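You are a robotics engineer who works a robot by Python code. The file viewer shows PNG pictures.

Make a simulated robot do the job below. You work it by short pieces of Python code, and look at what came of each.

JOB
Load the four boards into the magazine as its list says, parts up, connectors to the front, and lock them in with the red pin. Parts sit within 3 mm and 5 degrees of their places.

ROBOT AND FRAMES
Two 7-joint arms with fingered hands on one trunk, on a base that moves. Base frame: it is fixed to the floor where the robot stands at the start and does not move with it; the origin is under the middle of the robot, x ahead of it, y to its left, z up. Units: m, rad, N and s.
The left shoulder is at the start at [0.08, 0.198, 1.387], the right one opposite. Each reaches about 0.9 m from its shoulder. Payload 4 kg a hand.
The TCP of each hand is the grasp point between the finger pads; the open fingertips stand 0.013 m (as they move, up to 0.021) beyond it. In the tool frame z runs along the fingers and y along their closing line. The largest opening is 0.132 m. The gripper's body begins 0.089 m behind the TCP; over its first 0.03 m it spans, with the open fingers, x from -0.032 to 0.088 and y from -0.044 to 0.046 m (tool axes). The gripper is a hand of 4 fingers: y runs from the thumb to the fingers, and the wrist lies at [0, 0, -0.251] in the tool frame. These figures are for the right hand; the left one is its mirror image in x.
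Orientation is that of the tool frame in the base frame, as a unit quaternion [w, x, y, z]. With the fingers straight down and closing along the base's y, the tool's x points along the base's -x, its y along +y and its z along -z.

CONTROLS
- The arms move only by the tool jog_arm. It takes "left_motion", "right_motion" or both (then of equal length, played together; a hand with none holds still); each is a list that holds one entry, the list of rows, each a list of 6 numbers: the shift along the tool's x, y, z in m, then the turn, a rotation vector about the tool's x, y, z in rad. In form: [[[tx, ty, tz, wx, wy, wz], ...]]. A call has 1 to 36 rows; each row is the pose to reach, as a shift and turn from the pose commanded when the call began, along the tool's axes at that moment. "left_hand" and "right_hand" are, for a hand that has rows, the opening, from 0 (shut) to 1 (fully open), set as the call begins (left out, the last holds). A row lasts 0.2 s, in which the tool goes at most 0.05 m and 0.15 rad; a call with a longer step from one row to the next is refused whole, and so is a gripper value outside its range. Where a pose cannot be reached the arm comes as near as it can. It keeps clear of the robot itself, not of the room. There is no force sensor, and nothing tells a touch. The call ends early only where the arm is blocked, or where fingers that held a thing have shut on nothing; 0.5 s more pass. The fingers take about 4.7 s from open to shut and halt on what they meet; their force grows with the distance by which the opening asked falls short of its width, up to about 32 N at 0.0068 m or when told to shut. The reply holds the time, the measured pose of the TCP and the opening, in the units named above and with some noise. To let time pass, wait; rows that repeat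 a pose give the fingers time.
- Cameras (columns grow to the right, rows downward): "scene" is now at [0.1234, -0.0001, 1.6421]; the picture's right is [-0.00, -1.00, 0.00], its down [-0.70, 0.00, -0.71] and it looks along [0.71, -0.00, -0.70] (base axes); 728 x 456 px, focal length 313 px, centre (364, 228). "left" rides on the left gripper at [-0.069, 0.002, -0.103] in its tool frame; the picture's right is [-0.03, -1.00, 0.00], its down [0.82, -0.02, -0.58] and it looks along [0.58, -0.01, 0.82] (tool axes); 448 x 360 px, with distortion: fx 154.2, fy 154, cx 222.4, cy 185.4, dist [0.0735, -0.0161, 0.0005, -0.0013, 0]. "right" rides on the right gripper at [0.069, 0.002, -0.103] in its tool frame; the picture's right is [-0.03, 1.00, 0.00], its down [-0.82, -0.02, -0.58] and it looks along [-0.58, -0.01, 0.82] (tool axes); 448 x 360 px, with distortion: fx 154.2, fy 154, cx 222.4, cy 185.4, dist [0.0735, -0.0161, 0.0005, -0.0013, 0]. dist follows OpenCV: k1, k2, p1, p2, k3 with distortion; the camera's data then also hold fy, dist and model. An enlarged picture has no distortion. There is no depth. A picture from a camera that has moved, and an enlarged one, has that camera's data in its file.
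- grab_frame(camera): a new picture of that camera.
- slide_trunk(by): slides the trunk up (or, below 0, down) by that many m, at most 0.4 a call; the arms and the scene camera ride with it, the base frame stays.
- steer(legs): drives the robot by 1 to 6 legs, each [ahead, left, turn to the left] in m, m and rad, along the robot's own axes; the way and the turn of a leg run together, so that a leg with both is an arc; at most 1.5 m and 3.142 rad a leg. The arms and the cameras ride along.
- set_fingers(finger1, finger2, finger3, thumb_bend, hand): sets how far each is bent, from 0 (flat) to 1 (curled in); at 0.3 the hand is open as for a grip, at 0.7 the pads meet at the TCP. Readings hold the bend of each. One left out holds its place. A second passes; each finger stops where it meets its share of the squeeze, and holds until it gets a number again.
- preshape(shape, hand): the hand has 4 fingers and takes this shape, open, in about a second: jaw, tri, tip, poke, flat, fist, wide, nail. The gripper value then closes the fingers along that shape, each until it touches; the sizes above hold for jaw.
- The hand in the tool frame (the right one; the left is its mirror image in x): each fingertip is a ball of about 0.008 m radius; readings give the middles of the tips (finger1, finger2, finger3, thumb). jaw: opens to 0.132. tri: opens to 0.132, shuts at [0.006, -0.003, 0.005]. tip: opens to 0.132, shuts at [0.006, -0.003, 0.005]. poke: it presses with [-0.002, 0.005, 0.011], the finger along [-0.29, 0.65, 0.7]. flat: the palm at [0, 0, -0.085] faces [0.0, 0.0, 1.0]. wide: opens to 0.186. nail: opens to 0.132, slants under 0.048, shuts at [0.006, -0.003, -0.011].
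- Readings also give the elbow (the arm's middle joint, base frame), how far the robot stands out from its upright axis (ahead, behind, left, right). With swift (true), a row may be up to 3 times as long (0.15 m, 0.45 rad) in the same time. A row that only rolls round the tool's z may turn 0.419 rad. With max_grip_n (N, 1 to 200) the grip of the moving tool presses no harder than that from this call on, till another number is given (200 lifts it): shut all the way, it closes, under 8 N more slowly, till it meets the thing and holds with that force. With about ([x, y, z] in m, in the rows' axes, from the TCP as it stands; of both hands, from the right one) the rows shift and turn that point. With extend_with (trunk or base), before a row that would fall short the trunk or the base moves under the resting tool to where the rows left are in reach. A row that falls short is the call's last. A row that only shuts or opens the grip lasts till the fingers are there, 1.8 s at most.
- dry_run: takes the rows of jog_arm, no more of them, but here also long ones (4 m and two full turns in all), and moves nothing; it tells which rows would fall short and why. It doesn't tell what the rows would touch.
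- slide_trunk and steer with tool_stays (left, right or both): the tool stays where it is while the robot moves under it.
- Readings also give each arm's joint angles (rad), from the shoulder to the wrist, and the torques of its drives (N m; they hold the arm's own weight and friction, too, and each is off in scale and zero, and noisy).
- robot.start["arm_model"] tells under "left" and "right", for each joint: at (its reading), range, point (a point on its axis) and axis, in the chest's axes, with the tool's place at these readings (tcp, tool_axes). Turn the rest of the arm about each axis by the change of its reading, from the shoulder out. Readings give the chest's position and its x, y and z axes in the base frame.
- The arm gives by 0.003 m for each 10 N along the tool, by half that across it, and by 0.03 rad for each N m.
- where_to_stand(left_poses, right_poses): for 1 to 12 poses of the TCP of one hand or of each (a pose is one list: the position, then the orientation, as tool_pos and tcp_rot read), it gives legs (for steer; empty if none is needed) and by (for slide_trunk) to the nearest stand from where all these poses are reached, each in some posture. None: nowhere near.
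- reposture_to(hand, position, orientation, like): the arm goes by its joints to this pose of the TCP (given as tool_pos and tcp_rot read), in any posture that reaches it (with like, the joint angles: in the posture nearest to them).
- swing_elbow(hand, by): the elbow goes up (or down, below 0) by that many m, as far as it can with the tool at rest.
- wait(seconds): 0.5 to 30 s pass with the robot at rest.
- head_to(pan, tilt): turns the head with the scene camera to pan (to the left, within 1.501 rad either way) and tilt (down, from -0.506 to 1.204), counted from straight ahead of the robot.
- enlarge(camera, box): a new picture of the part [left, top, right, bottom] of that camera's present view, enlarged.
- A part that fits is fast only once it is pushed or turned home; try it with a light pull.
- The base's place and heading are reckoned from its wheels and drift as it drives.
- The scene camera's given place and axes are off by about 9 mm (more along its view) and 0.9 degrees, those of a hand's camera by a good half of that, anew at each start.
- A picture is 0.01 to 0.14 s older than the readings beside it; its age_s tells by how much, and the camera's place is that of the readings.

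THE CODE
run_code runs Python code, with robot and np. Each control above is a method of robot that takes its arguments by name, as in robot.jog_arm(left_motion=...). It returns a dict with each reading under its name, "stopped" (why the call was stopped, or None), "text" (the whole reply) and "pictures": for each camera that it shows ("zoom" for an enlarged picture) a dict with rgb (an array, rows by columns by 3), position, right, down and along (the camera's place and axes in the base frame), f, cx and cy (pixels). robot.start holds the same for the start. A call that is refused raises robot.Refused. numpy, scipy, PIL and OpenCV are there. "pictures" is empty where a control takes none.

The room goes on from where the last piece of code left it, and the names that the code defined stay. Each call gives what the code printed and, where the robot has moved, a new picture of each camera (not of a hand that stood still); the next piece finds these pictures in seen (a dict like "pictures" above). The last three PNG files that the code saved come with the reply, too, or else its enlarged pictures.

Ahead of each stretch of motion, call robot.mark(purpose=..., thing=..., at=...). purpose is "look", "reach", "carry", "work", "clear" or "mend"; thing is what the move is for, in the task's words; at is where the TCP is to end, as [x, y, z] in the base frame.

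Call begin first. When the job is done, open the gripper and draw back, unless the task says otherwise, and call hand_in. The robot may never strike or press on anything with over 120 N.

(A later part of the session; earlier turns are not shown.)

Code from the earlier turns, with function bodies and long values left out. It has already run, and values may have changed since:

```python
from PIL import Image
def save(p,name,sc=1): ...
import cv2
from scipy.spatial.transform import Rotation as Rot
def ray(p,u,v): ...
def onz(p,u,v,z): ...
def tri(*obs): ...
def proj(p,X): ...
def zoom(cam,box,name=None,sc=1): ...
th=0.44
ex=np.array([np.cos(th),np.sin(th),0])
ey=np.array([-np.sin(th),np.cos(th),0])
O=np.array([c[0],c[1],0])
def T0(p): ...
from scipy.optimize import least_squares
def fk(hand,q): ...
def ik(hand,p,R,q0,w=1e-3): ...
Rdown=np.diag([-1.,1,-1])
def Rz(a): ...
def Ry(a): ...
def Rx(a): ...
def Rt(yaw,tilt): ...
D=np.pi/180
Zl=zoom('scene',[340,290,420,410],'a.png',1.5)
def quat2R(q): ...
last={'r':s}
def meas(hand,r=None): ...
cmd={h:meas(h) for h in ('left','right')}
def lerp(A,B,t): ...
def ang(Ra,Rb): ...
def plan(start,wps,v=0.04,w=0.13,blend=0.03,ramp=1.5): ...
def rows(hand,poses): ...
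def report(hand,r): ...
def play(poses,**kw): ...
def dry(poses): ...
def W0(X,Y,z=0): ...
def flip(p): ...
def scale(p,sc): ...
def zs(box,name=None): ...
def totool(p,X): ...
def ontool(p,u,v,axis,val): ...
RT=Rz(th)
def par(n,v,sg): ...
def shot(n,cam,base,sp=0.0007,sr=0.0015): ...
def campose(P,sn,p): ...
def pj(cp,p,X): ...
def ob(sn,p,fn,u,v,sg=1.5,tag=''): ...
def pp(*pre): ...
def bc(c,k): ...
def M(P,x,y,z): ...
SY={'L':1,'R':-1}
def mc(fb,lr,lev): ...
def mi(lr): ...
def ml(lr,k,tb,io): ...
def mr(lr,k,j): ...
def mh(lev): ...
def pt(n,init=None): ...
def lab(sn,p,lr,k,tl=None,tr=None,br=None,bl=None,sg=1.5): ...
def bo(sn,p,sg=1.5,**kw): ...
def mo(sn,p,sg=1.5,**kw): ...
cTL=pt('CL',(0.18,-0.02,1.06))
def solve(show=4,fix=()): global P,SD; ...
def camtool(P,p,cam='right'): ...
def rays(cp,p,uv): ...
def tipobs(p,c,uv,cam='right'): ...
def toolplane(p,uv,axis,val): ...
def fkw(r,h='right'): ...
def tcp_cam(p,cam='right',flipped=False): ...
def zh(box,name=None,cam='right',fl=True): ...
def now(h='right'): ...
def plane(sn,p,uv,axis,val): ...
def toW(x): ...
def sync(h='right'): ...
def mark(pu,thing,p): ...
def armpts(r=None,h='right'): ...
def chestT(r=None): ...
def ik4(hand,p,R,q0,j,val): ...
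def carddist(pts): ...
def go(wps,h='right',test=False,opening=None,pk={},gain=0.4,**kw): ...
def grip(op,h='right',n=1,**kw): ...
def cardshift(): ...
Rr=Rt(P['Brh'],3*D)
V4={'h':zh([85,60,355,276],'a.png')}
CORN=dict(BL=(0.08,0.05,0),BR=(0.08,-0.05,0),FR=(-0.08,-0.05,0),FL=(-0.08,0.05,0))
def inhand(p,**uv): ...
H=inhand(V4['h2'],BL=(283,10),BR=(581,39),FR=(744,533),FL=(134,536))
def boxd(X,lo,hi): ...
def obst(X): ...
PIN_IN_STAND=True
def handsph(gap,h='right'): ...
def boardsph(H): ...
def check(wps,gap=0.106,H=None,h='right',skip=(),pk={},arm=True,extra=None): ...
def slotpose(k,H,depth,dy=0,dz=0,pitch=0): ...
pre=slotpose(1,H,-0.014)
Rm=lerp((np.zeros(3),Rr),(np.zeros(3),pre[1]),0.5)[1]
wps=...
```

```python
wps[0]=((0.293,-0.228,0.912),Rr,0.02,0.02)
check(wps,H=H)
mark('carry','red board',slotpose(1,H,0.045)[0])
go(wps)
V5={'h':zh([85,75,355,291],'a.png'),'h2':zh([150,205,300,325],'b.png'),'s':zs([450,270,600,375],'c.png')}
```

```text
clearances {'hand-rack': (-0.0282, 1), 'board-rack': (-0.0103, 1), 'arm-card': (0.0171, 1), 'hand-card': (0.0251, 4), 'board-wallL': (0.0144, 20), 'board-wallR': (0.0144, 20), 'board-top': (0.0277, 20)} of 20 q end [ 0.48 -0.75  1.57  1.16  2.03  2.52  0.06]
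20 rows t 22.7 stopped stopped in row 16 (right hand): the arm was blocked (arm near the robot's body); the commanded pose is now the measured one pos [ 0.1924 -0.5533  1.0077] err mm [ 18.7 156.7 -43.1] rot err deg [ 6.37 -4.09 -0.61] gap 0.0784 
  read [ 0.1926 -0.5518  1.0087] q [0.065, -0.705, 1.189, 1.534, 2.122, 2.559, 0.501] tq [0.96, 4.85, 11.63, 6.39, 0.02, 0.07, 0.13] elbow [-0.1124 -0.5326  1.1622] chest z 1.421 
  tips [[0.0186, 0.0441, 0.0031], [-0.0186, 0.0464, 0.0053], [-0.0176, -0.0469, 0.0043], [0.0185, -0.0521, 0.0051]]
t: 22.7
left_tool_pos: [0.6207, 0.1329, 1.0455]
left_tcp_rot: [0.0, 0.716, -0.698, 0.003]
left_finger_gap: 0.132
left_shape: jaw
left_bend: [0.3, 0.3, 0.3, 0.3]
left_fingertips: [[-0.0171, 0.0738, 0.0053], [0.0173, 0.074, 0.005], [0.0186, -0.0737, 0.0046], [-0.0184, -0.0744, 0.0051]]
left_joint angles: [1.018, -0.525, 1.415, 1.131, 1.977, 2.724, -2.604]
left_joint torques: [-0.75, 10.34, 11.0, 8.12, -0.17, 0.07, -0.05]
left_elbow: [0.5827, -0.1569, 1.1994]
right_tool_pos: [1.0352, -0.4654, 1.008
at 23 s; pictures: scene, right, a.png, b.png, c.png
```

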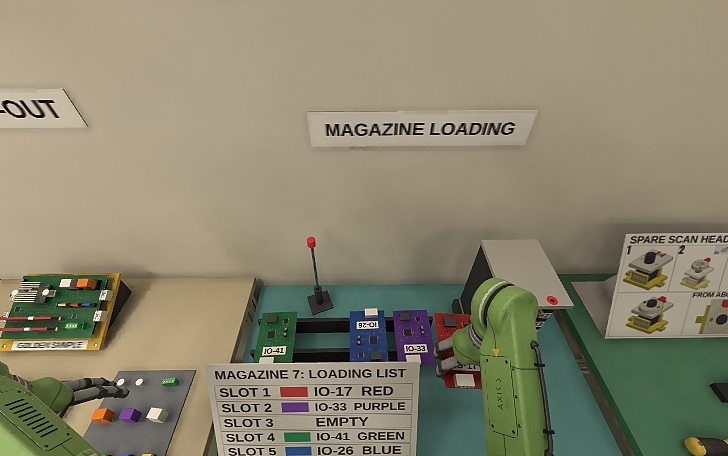

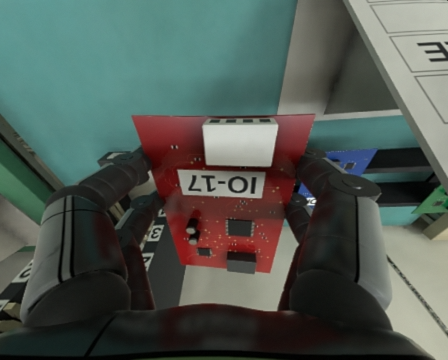

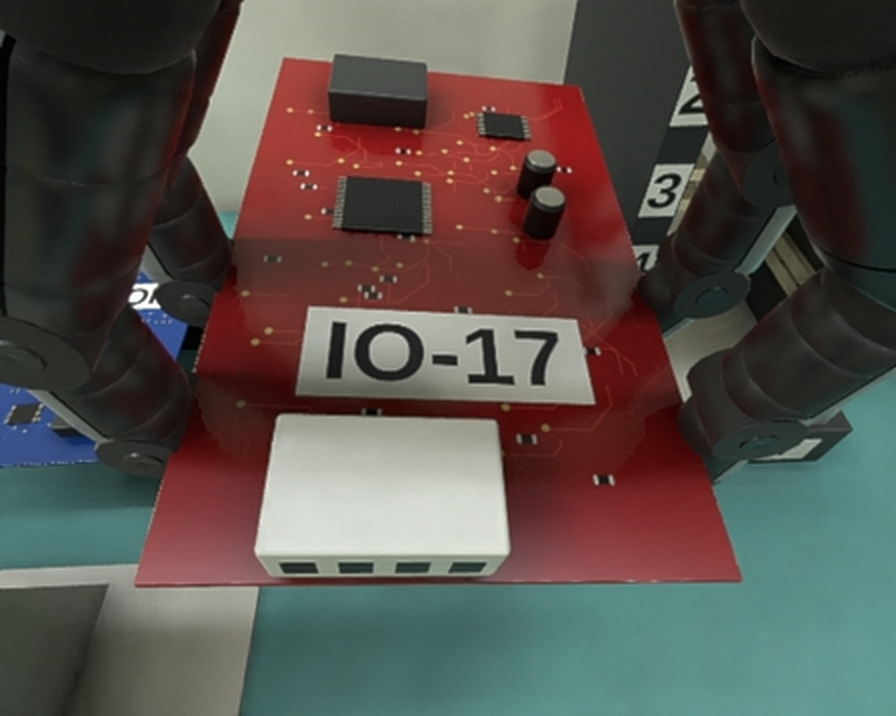

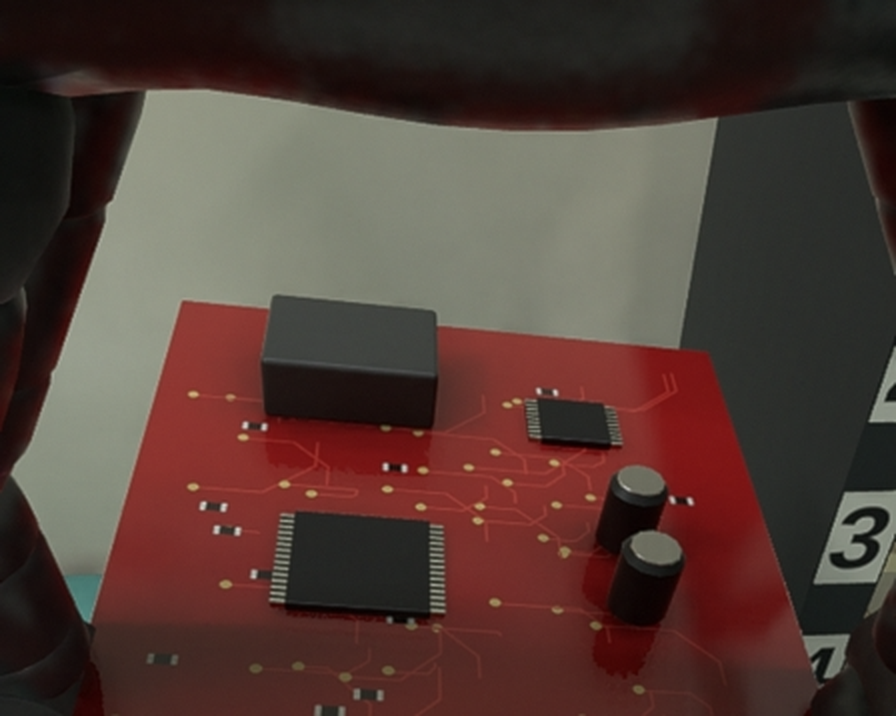

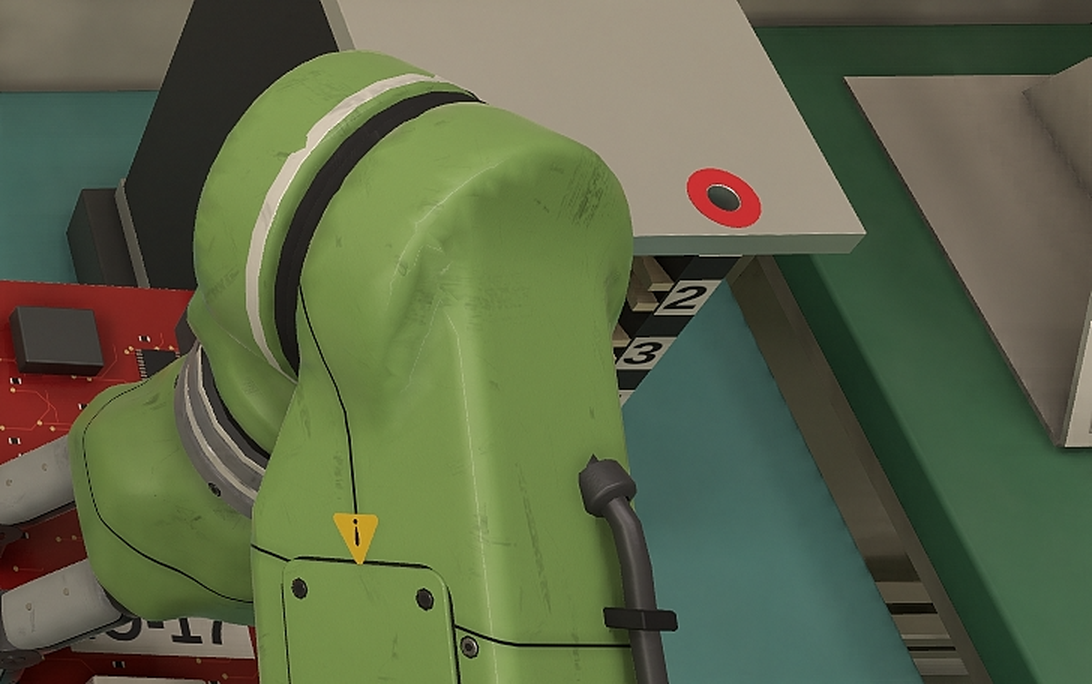

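```python
H=inhand(V5['h'],BL=(283,58),BR=(580,86),FR=(742,580),FL=(134,584))
print('leg',plane('s0',scale(Zl,1.5),[(505,560),(522,583),(565,572)],2,0.02),'table corner',plane('s0',scale(Zl,1.5),[(541,140)],2,0.80))
mark('carry','red board',slotpose(1,H,0.045)[0])
r=robot.steer(legs=[[-0.10,0,0]]);last['r']=r;print(r['stopped'],r['t'],T0(np.r_[r['robot x, y, heading'][:2],0]),r['robot x, y, heading'],now()[0]);sync()
V6={'a':zs([215,240,400,356],'a.png'),'b':zs([470,200,620,300],'b.png'),'h':zh([85,75,355,291],'c.png')}
```

```text
in hand [-0.0334  0.0019 -0.0108] [ 5.93 -0.8   0.28] res [ 0.7 -0.1 -0.5 -0.1 -0.  -0.1 -0.1  0.2] 
 world [ 0.2252 -0.552   1.0205] [ 6.19 -4.22 -0.59]
leg [[ 0.0402 -0.0135  0.02  ]
 [ 0.0175 -0.0179  0.02  ]
 [ 0.0087 -0.0547  0.02  ]] table corner [[-0.0101  0.0053  0.8   ]]
None 24.5 [-0.2996 -0.3383  0.    ] [0.4989, -0.4819, 0.444] [ 0.0862 -0.5548  1.0086]
at 25 s; pictures: scene, right, left, a.png, b.png, c.png
```

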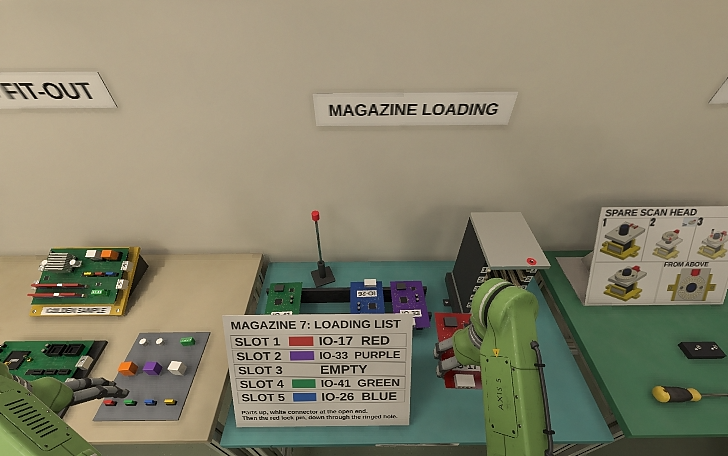

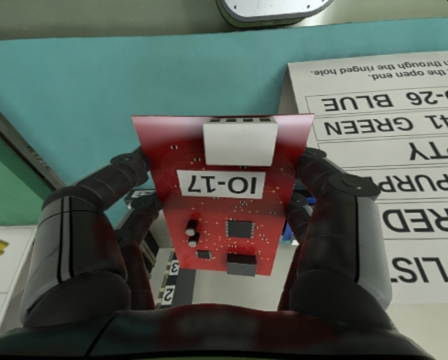

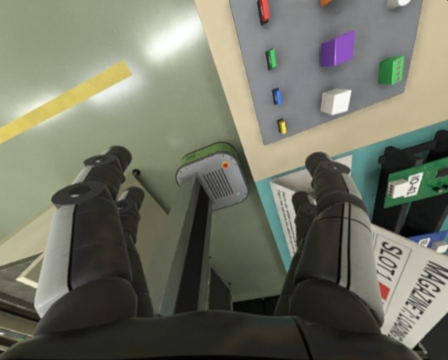

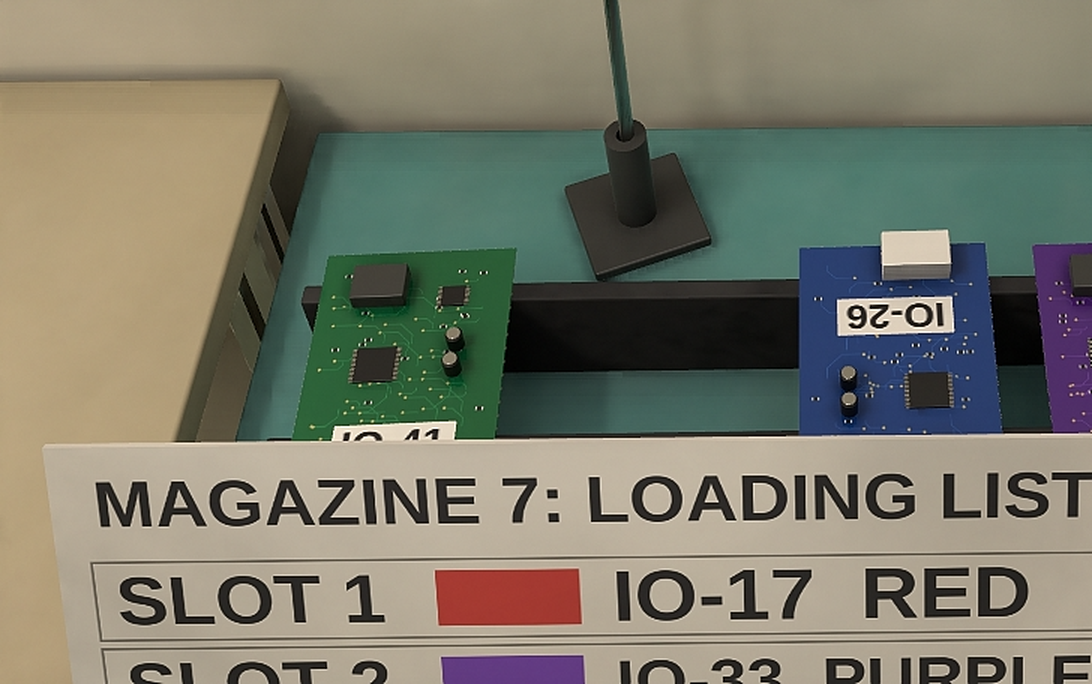

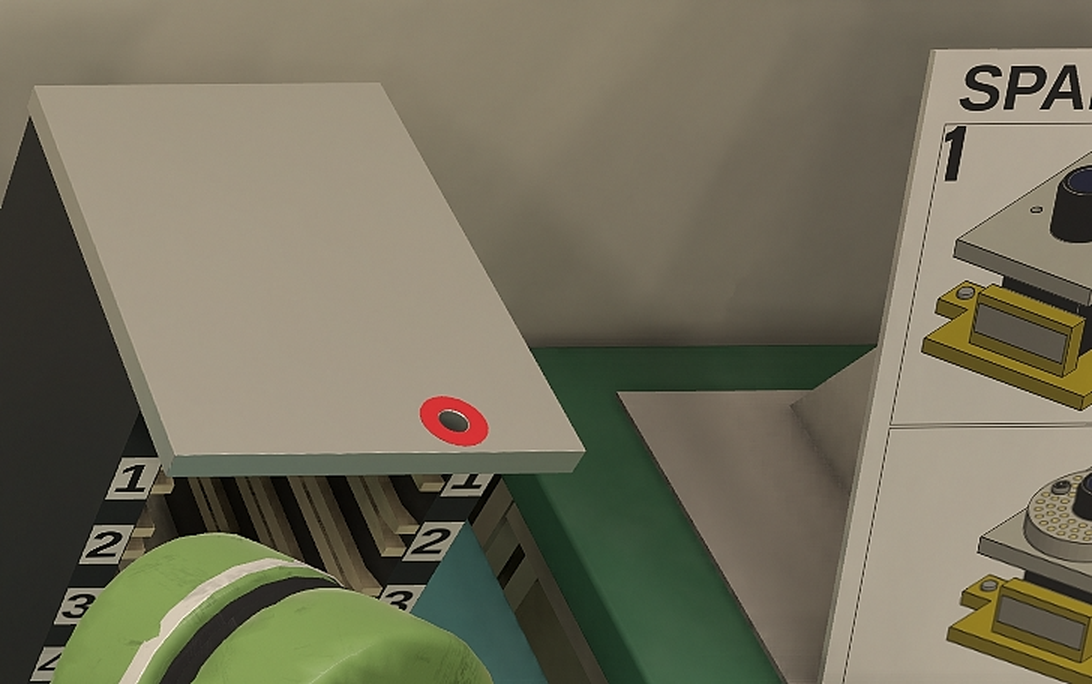

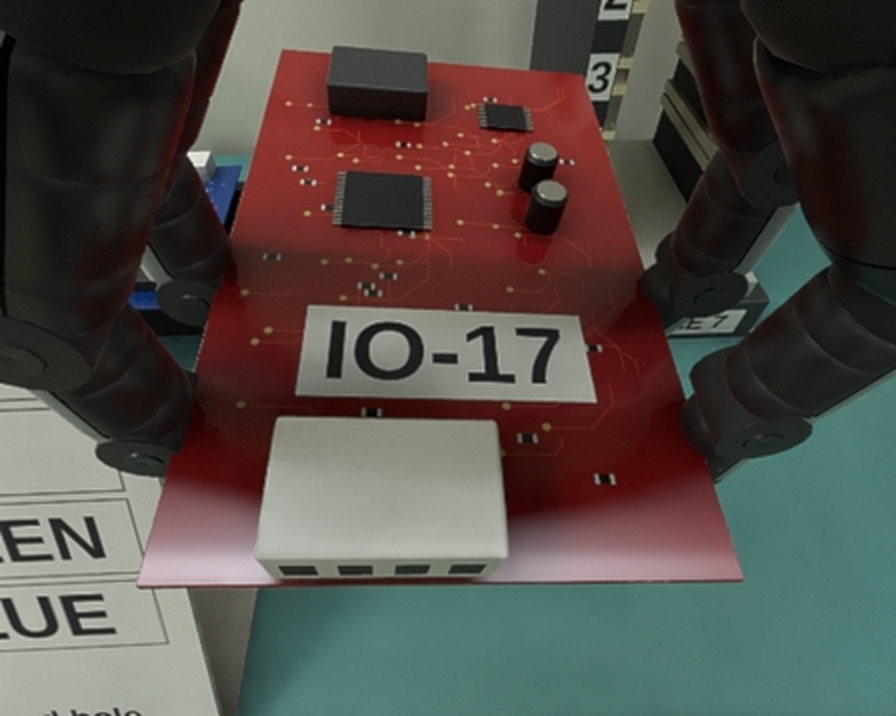

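```python
FRAME0=(O.copy(),th)
def setframe(O_,th_):
    global O,th,ex,ey,RT
    O=O_;th=th_;RT=Rz(th);ex=RT[:,0];ey=RT[:,1]
def cam(p,c):
    R=RT.T@np.stack([p['right'],p['down'],p['along']],1);o=T0(np.array(p['position']))
    return o+R@np.array([P[f'{c}_t{i}'] for i in range(3)]),R@Rot.from_rotvec([P[f'{c}_r{i}'] for i in range(3)]).as_matrix()
def reloc(obs,apply=True):
    """obs: (picture, camera, point, u, v); finds the shift of the table in the odometry frame"""
    c=np.array([0.3,-0.5,0])
    def f(x): return np.r_[np.concatenate([pj(cam(p,cn),p,Rz(x[2])@(X-c)+c+[x[0],x[1],x[3]])-[u,v] for p,cn,X,u,v in obs]),x[2]/0.004,x[3]/0.001]
    r=least_squares(f,np.zeros(4),x_scale=0.001);x=r.x;print('reloc mm',(x[[0,1,3]]*1000).round(2),'deg',round(x[2]/D,3),'res',r.fun[:-2].round(1))
    if apply: setframe(W0(*(Rz(x[2])@(-c)+c+[x[0],x[1],0])),th+x[2])
    return x
a,b=V6['a'],V6['b']
reloc([(a,'scene',bc('g','BL')(P),329,256),(a,'scene',bc('g','BR')(P),517,248),(a,'scene',bc('b','BL')(P),800,248),(a,'scene',bc('b','BR')(P),985,242),(a,'scene',bc('p','BL')(P),1033,245),(a,'scene',cTL(P),43,447),
 (b,'scene',mc(*'BLT')(P),35,86),(b,'scene',mc(*'BRT')(P),381,83),(b,'scene',mc(*'FRT')(P),585,451),(b,'scene',mc(*'FLT')(P),175,456),(b,'scene',mh('T')(P),454,421)])
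H=inhand(V6['h'],BL=(282,50),BR=(582,74),FR=(745,579),FL=(136,585))
pre=slotpose(1,H,-0.012)
wps=[((0.13,-0.66,1.04),lerp((np.zeros(3),Rr),(np.zeros(3),pre[1]),0.8)[1],None,0.04),(pre[0],pre[1],0.025)]
check(wps,H=H)
if go(wps,test=True):
    go(wps)
    V7={'h':zh([85,75,355,291],'a.png'),'h2':zh([150,205,300,325],'b.png'),'s':zs([440,240,600,375],'c.png')}
```

```text
reloc mm [ 1.14 -0.16 -0.77] deg -0.002 res [-0.4 -0.1 -0.6 -0.1 -0.5 -0.4  0.4  0.5 -0.6 -0.3  0.7 -0.2 -1.   0.2 -0.4  0.   1.4  0.3  0.1 -0.7 -0.   0.4]
in hand [-0.0334  0.0018 -0.0125] [ 5.08 -1.95  0.3 ] res [-0.  -0.   0.7  0.3 -0.2 -0.6 -0.2  0.4] 
 world [ 0.1177 -0.5535  1.0231] [ 5.35 -5.62 -0.54]
clearances {'board-wallL': (0.0125, 8), 'board-top': (0.0277, 8), 'board-wallR': (0.0125, 8)} of 8 q end [ 0.36 -0.16  1.28  0.85  1.98  2.59  0.12]
8 rows: every row is in reach

8 rows t 27.2 stopped None pos [ 0.1791 -0.7074  1.0485] err mm [ 3.6  2.5 -1.4] rot err deg [ 0.05 -0.07 -0.05] gap 0.0751 
  read [ 0.1803 -0.7072  1.0489] q [0.358, -0.175, 1.279, 0.873, 1.976, 2.602, 0.12] tq [0.3, 11.29, 13.77, 7.02, -0.08, -0.05, 0.23] elbow [-0.0905 -0.5816  1.2117] chest z 1.4204 
  tips [[0.0182, 0.0444, 0.0039], [-0.0185, 0.0431, 0.0052], [-0.0171, -0.0417, 0.0038], [0.0185, -0.0521, 0.0051]]
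at 27 s; pictures: scene, right, left, a.png, b.png, c.png
```

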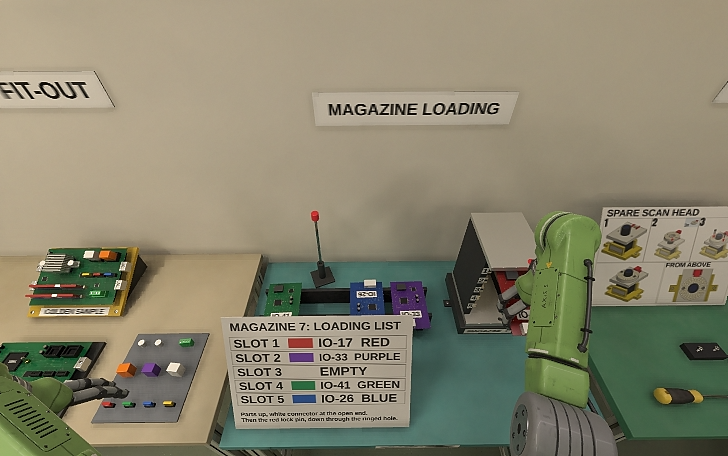

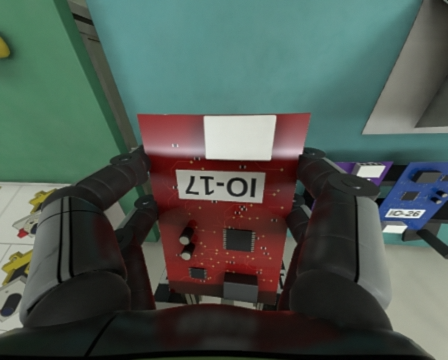

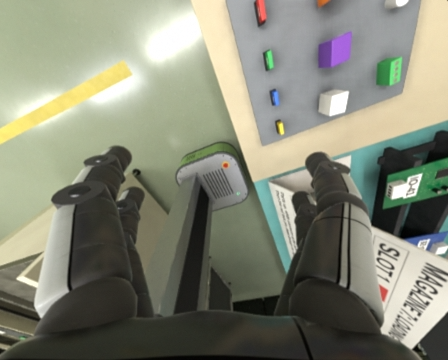

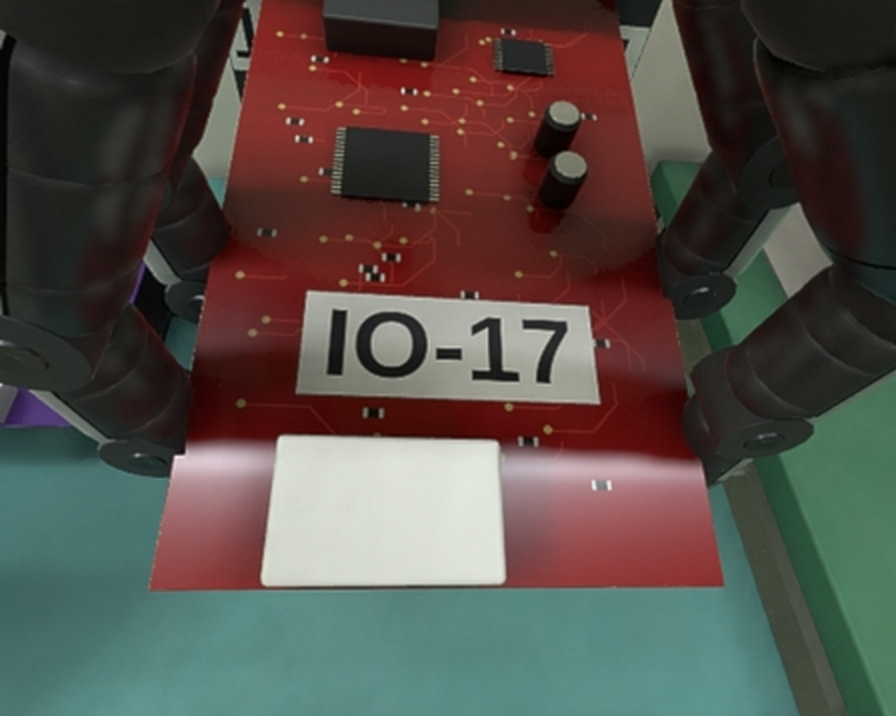

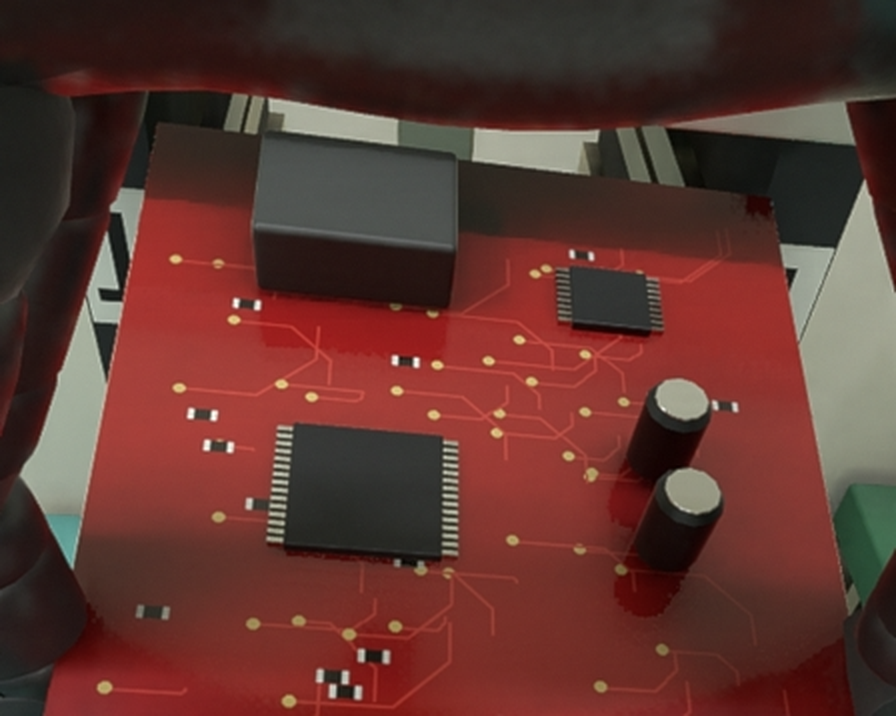

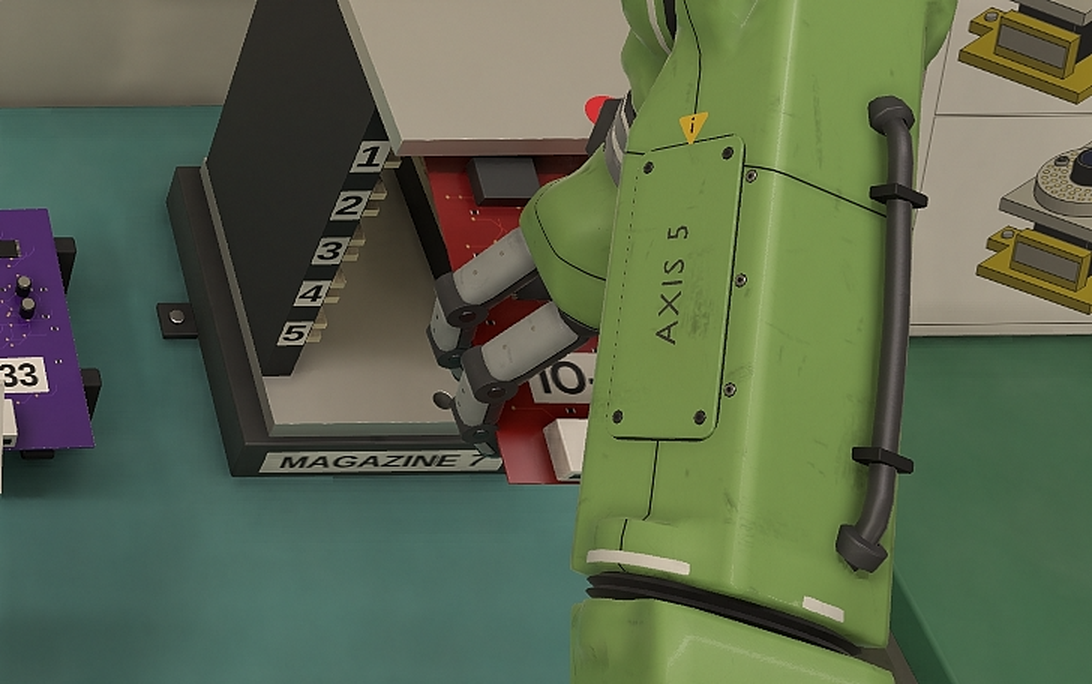

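```python
def inhand2(*sets):
    L=[(camtool(P,p),p,np.array([CORN[k] for k in uv]),np.array(list(uv.values()),float)) for p,uv in sets]
    f=lambda x:np.concatenate([(pj(cp,p,X@(Rdown@Rot.from_rotvec(x[3:]).as_matrix()).T+x[:3])-U).ravel() for cp,p,X,U in L])
    r=least_squares(f,[-0.035,0,0,0,0,0]);t=r.x[:3];R=Rdown@Rot.from_rotvec(r.x[3:]).as_matrix();p=sets[0][0]
    tp,tR=T0(p['tcp'][0]),RT.T@p['tcp'][1]
    print('in hand',t,(r.x[3:]/D).round(2),'res',r.fun.round(1),'\n world',tp+tR@t,(Rot.from_matrix(tR@R).as_rotvec()/D).round(2))
    for k in CORN: print('  ',k,((tp+tR@(t+R@CORN[k])-M(P,0,0,0))*1000).round(1))
    return t,R
H=inhand2((V7['h2'],dict(BL=(157,123),BR=(773,198))),(V7['h'],dict(FR=(724,586),FL=(149,591))))
for x in(-0.0514,-0.0154):
    for y in(0.05,-0.05): print(H[0]+H[1]@[x,y,0])
pL=zh([265,125,395,245],'b.png');pR=zh([60,125,190,245],'c.png')
```

```text
in hand [-0.0314  0.0001 -0.0222] [  6.31 -13.42  -0.47] res [ 0.9 -0.3 -1.5 -0.5  0.2  1.3  0.3 -0.4] 
 world [ 0.2112 -0.7056  1.0695] [  1.26 -11.56  -0.33]
   BL [-11.5  51.  106.5]
   BR [-11.9 -48.9 104.3]
   FR [-168.6  -47.7   72.2]
   FL [-168.3   52.3   74.5]
[ 0.0188  0.0509 -0.0158]
[ 0.0184 -0.0485 -0.0048]
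[-0.0162  0.0501 -0.0241]
[-0.0166 -0.0492 -0.0131]
at 27 s; pictures: b.png, c.png
```

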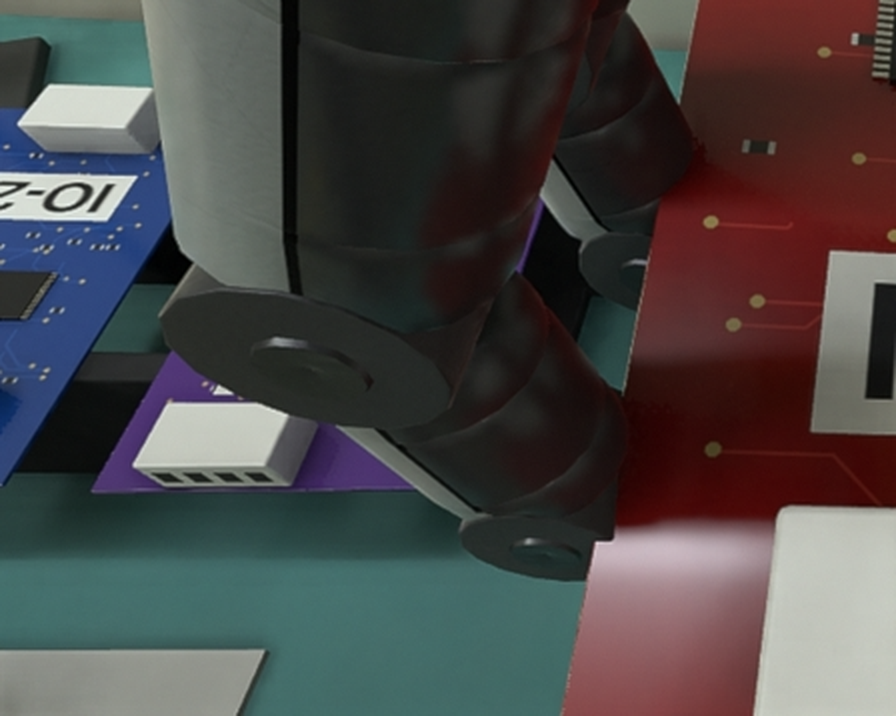

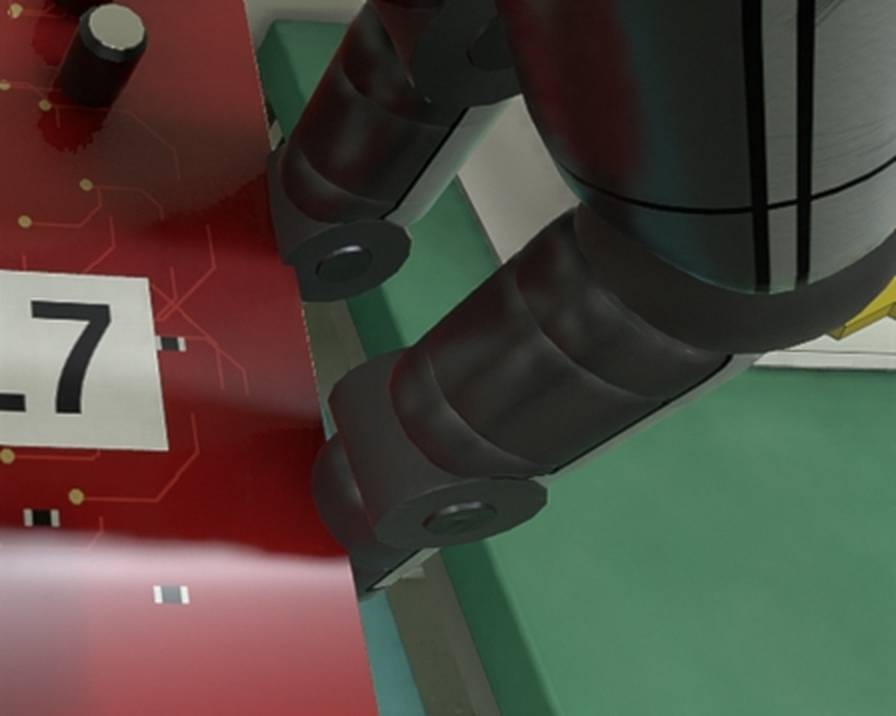

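```python
print('L near mid',toolplane(pL,[(312,368)],0,0.0295),'dist',toolplane(pL,[(545,553)],0,0.028),'far dist',toolplane(pL,[(645,272)],0,-0.008))
print('R near dist',toolplane(pR,[(460,520)],0,0.028),'far dist',toolplane(pR,[(344,262)],0,-0.008),'far mid',toolplane(pR,[(505,45)],0,-0.0065))
a=zh([150,205,300,325],'a.png');b=zh([85,75,355,291])
g=lambda x:cv2.cvtColor(x['rgb'][200:600,200:700],cv2.COLOR_RGB2GRAY).astype(np.float32)
print(cv2.phaseCorrelate(g(V7['h2']),g(a)))
def onboard(p,H,uv,axis,val):
    cp=camtool(P,p);d=rays(cp,p,uv)@H[1];o=H[1].T@(cp[0]-H[0]);return o+d*((val-o[axis])/d[:,axis])[:,None]
x=onboard(V7['h2'],H,[(259,288),(450,305)],2,0);print(x);y=onboard(V7['h2'],H,[(254,226),(456,247)],0,x[0,0]);print(y);print(onboard(V7['h2'],H,[(263,133),(457,153)],2,y[0,2]))
H0=inhand(V4['h'],BL=(302,72),BR=(578,70),FR=(752,533),FL=(170,550))
x=onboard(V4['h'],H0,[(288,539),(499,533)],2,0);print('conn',x);y=onboard(V4['h'],H0,[(272,514),(504,508)],0,x[0,0]);print(y);print(onboard(V4['h'],H0,[(289,390),(493,385)],2,y[0,2]))
```

```text
L near mid [[ 0.0295  0.0536 -0.0511]] dist [[ 0.028   0.0537 -0.0178]] far dist [[-0.008   0.0531 -0.0171]]
R near dist [[ 0.028  -0.0511 -0.0204]] far dist [[-0.008  -0.0527 -0.0166]] far mid [[-0.0065 -0.0543 -0.0485]]
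((-0.0015590712405924023, -0.00783466312282144), 1.072189586868286)
[[0.0465 0.0318 0.    ]
 [0.0471 0.004  0.    ]]
[[0.0465 0.0317 0.0093]
 [0.0465 0.0042 0.0096]]
[[0.0658 0.032  0.0093]
 [0.0667 0.0041 0.0093]]
in hand [-0.0333  0.0003  0.0001] [0.16 3.21 0.23] res [-0.5  0.2  0.  -0.1  0.1  0.3  0.1 -0.4] 
 world [ 0.3259 -0.2281  0.8703] [ 0.31 -0.09 -0.8 ]
conn [[-0.0788  0.0303  0.    ]
 [-0.0788 -0.006   0.    ]]
[[-0.0788  0.0297  0.0136]
 [-0.0788 -0.0056  0.0135]]
[[-0.0575  0.0304  0.0136]
 [-0.0574 -0.0058  0.0136]]
at 27 s; pictures: a.png
```

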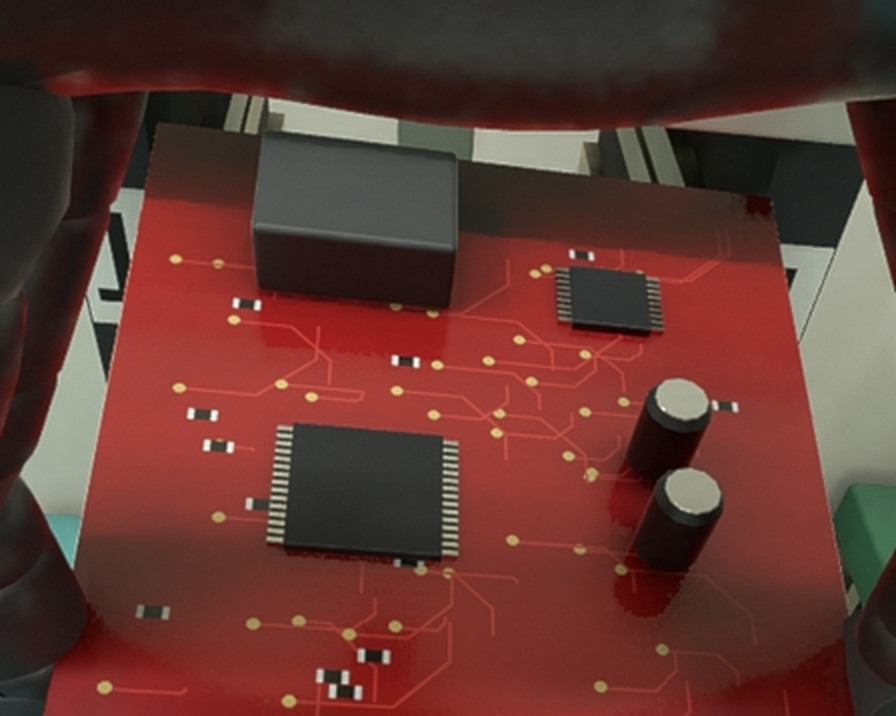

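```python
pre=slotpose(1,H,-0.009);print(pre)
for dd in(0.03,0.036): check([pre,slotpose(1,H,dd)],H=None,gap=0.09)
go([pre,slotpose(1,H,0.035)],test=True)
wps=[(pre[0],pre[1],0.015)]
check(wps,H=H,pk=dict(w=0.08))
if go(wps,test=True):
    mark('mend','red board',pre[0])
    go(wps,pk=dict(w=0.08),max_grip_n=12)
    V8={'h':zh([85,75,355,291],'a.png'),'h2':zh([150,205,300,325],'b.png')}
```

```text
(array([ 0.1766, -0.7097,  1.0469]), array([[-0.9727, -0.0213, -0.2311],
       [ 0.0044,  0.9939, -0.11  ],
       [ 0.232 , -0.108 , -0.9667]]))
clearances {'hand-top': (0.0088, 4)} of 4 q end [0.29 0.22 1.11 0.48 1.83 2.67 0.09]
clearances {'hand-top': (0.0035, 4)} of 4 q end [0.29 0.25 1.08 0.48 1.84 2.66 0.1 ]
4 rows: every row is in reach

clearances {'board-top': (0.0046, 1), 'board-wallL': (0.0096, 5), 'board-wallR': (0.0096, 5)} of 5 q end [ 0.31 -0.    1.32  0.52  1.79  2.71  0.02]
4 rows: every row is in reach

5 rows t 28.6 stopped None pos [ 0.179  -0.7095  1.0461] err mm [ 2.4  0.3 -0.9] rot err deg [-0.03  0.1  -0.1 ] gap 0.0788 
  read [ 0.1803 -0.7067  1.0449] q [0.312, 0.002, 1.318, 0.501, 1.817, 2.679, 0.061] tq [0.87, 13.35, 14.07, 6.45, -0.28, 0.08, 0.18] elbow [-0.0532 -0.5888  1.251 ] chest z 1.4252 
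  tips [[0.0178, 0.0463, 0.0063], [-0.0182, 0.0449, 0.0061], [-0.0168, -0.0453, 0.0048], [0.0191, -0.0526, 0.0056]]
at 29 s; pictures: scene, right, a.png, b.png
```

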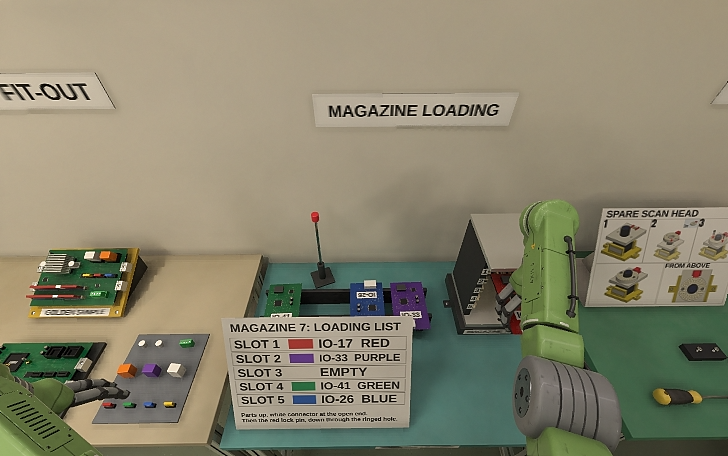

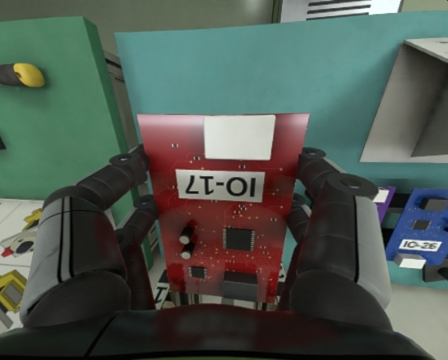

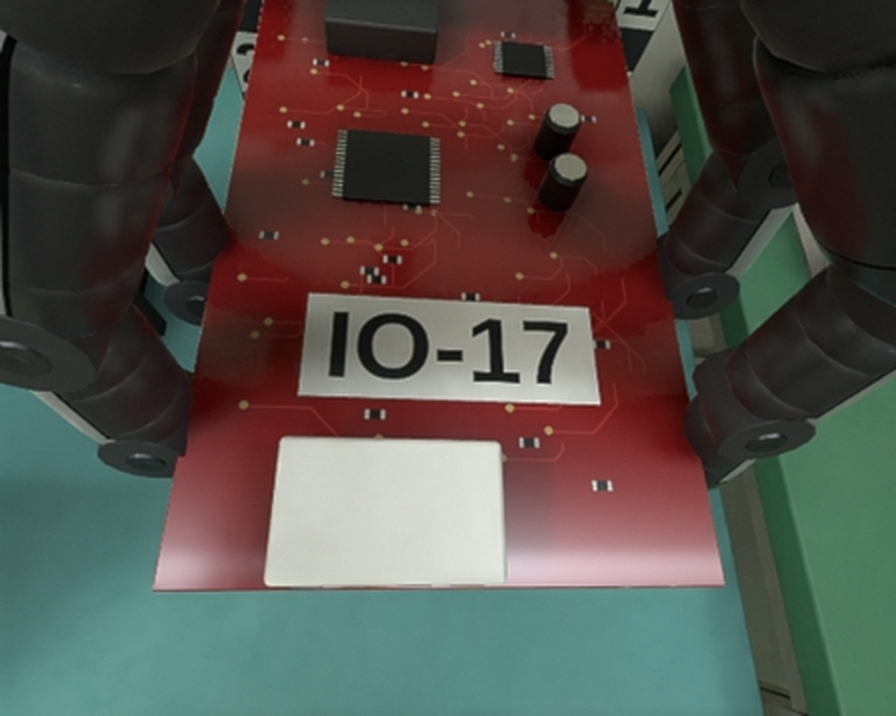

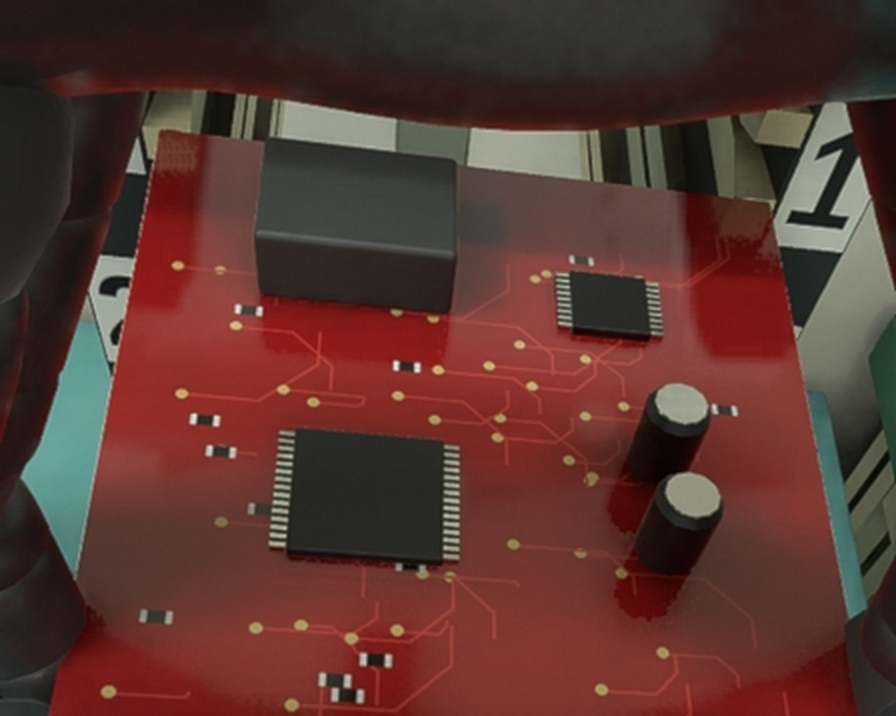

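```python
H=inhand2((V8['h2'],dict(BL=(161,130),BR=(770,201))),(V8['h'],dict(FR=(724,585),FL=(153,590))))
def overlay(p,c,name):
    im=p['rgb'].copy();cp=cam(p,c)
    def L(a,b,col):
        if min(((a-cp[0])@cp[1])[2],((b-cp[0])@cp[1])[2])<0.02:return
        u=(pj(cp,p,np.array([a,b]))*16).astype(int);cv2.line(im,tuple(map(int,u[0])),tuple(map(int,u[1])),col,1,cv2.LINE_AA,4)
    for lr in'LR':
        for k in range(1,6):
            q=[ml(lr,k,*x)(P) for x in('ti','to','bo','bi')]
            for i in range(4):L(q[i],q[(i+1)%4],(0,255,255))
            for j in(-1,1): L(mr(lr,k,j)(P),M(P,0,SY[lr]*P['Mwi'],(3-k)*P['Mp']+j*P['Mr1']),(255,255,0))
    L(mc(*'FLU')(P),mc(*'FRU')(P),(0,255,0))
    Image.fromarray(im).save(name)
pR=zh([135,265,200,317]);pL=zh([250,245,335,313]);overlay(pR,'right','a.png');overlay(pL,'right','b.png')
```

```text
in hand [-0.0318 -0.     -0.0215] [  6.1  -13.26  -0.43] res [-0.6 -0.   0.2  0.2  0.2  0.6  0.3 -0.7] 
 world [ 0.2149 -0.7073  1.0594] [-0.23  0.26 -0.03]
   BL [-6.4 49.9 78.6]
   BR [ -6.4 -50.1  79.1]
   FR [-166.4  -50.    79.8]
   FL [-166.4   50.    79.4]
at 29 s; pictures: a.png, b.png
```

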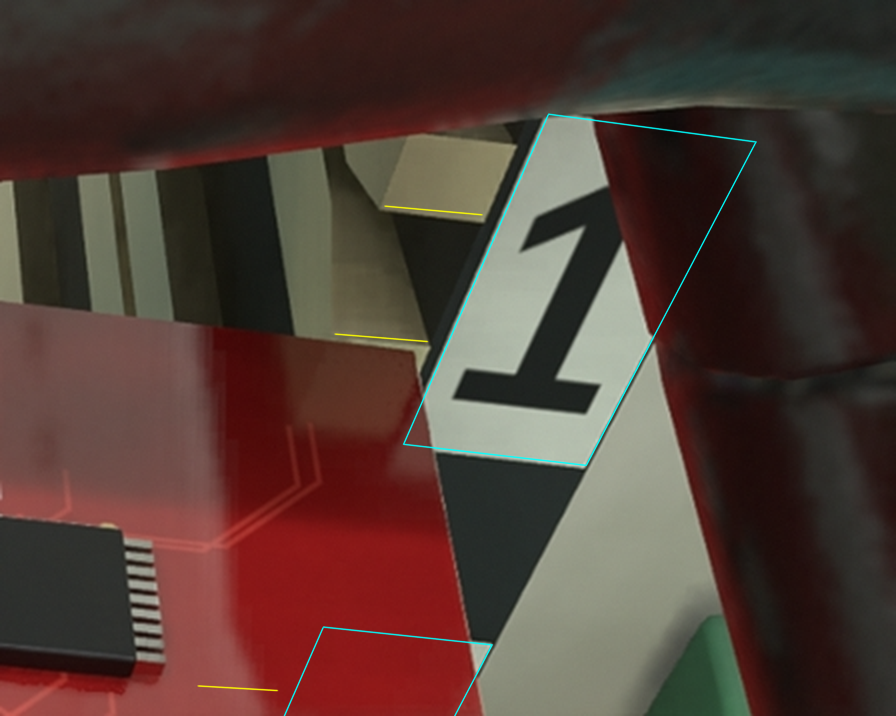

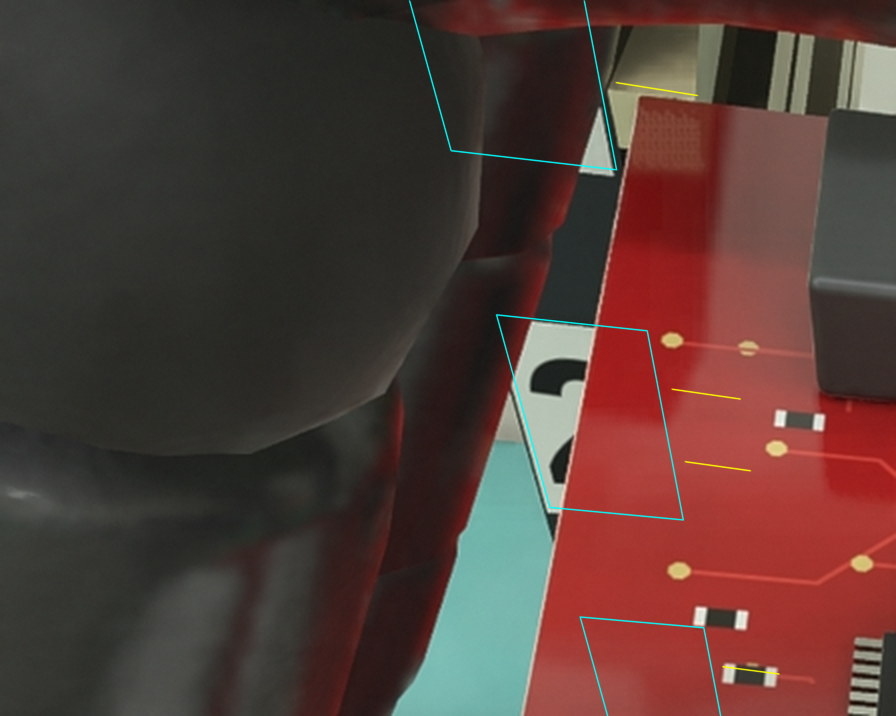

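```python
cmd['right']=lerp(cmd['right'],toW(now()),0.6)
a=slotpose(1,H,0.0,dz=-0.0002);b=slotpose(1,H,0.031,dz=-0.0002)
mark('carry','red board',b[0])
go([(a[0],a[1],0.007),(b[0],b[1],0.008)],pk=dict(blend=0.003))
V9={'h':zh([85,75,355,291],'a.png'),'h2':zh([150,205,300,325],'b.png'),'s':zs([450,245,571,345],'c.png')}
```

```text
7 rows t 30.4 stopped None pos [ 0.217  -0.709   1.0467] err mm [ 0.6  0.4 -0.7] rot err deg [ 0.26 -0.09 -0.03] gap 0.079 
  read [ 0.2173 -0.708   1.0461] q [0.295, 0.211, 1.124, 0.471, 1.866, 2.641, 0.117] tq [0.63, 14.37, 13.82, 6.78, -0.28, 0.11, 0.12] elbow [-0.0191 -0.5952  1.2557] chest z 1.4252 
  tips [[0.0178, 0.0463, 0.0063], [-0.0176, 0.0453, 0.005], [-0.0168, -0.0453, 0.0048], [0.0191, -0.0526, 0.0056]]
at 30 s; pictures: scene, right, a.png, b.png, c.png
```

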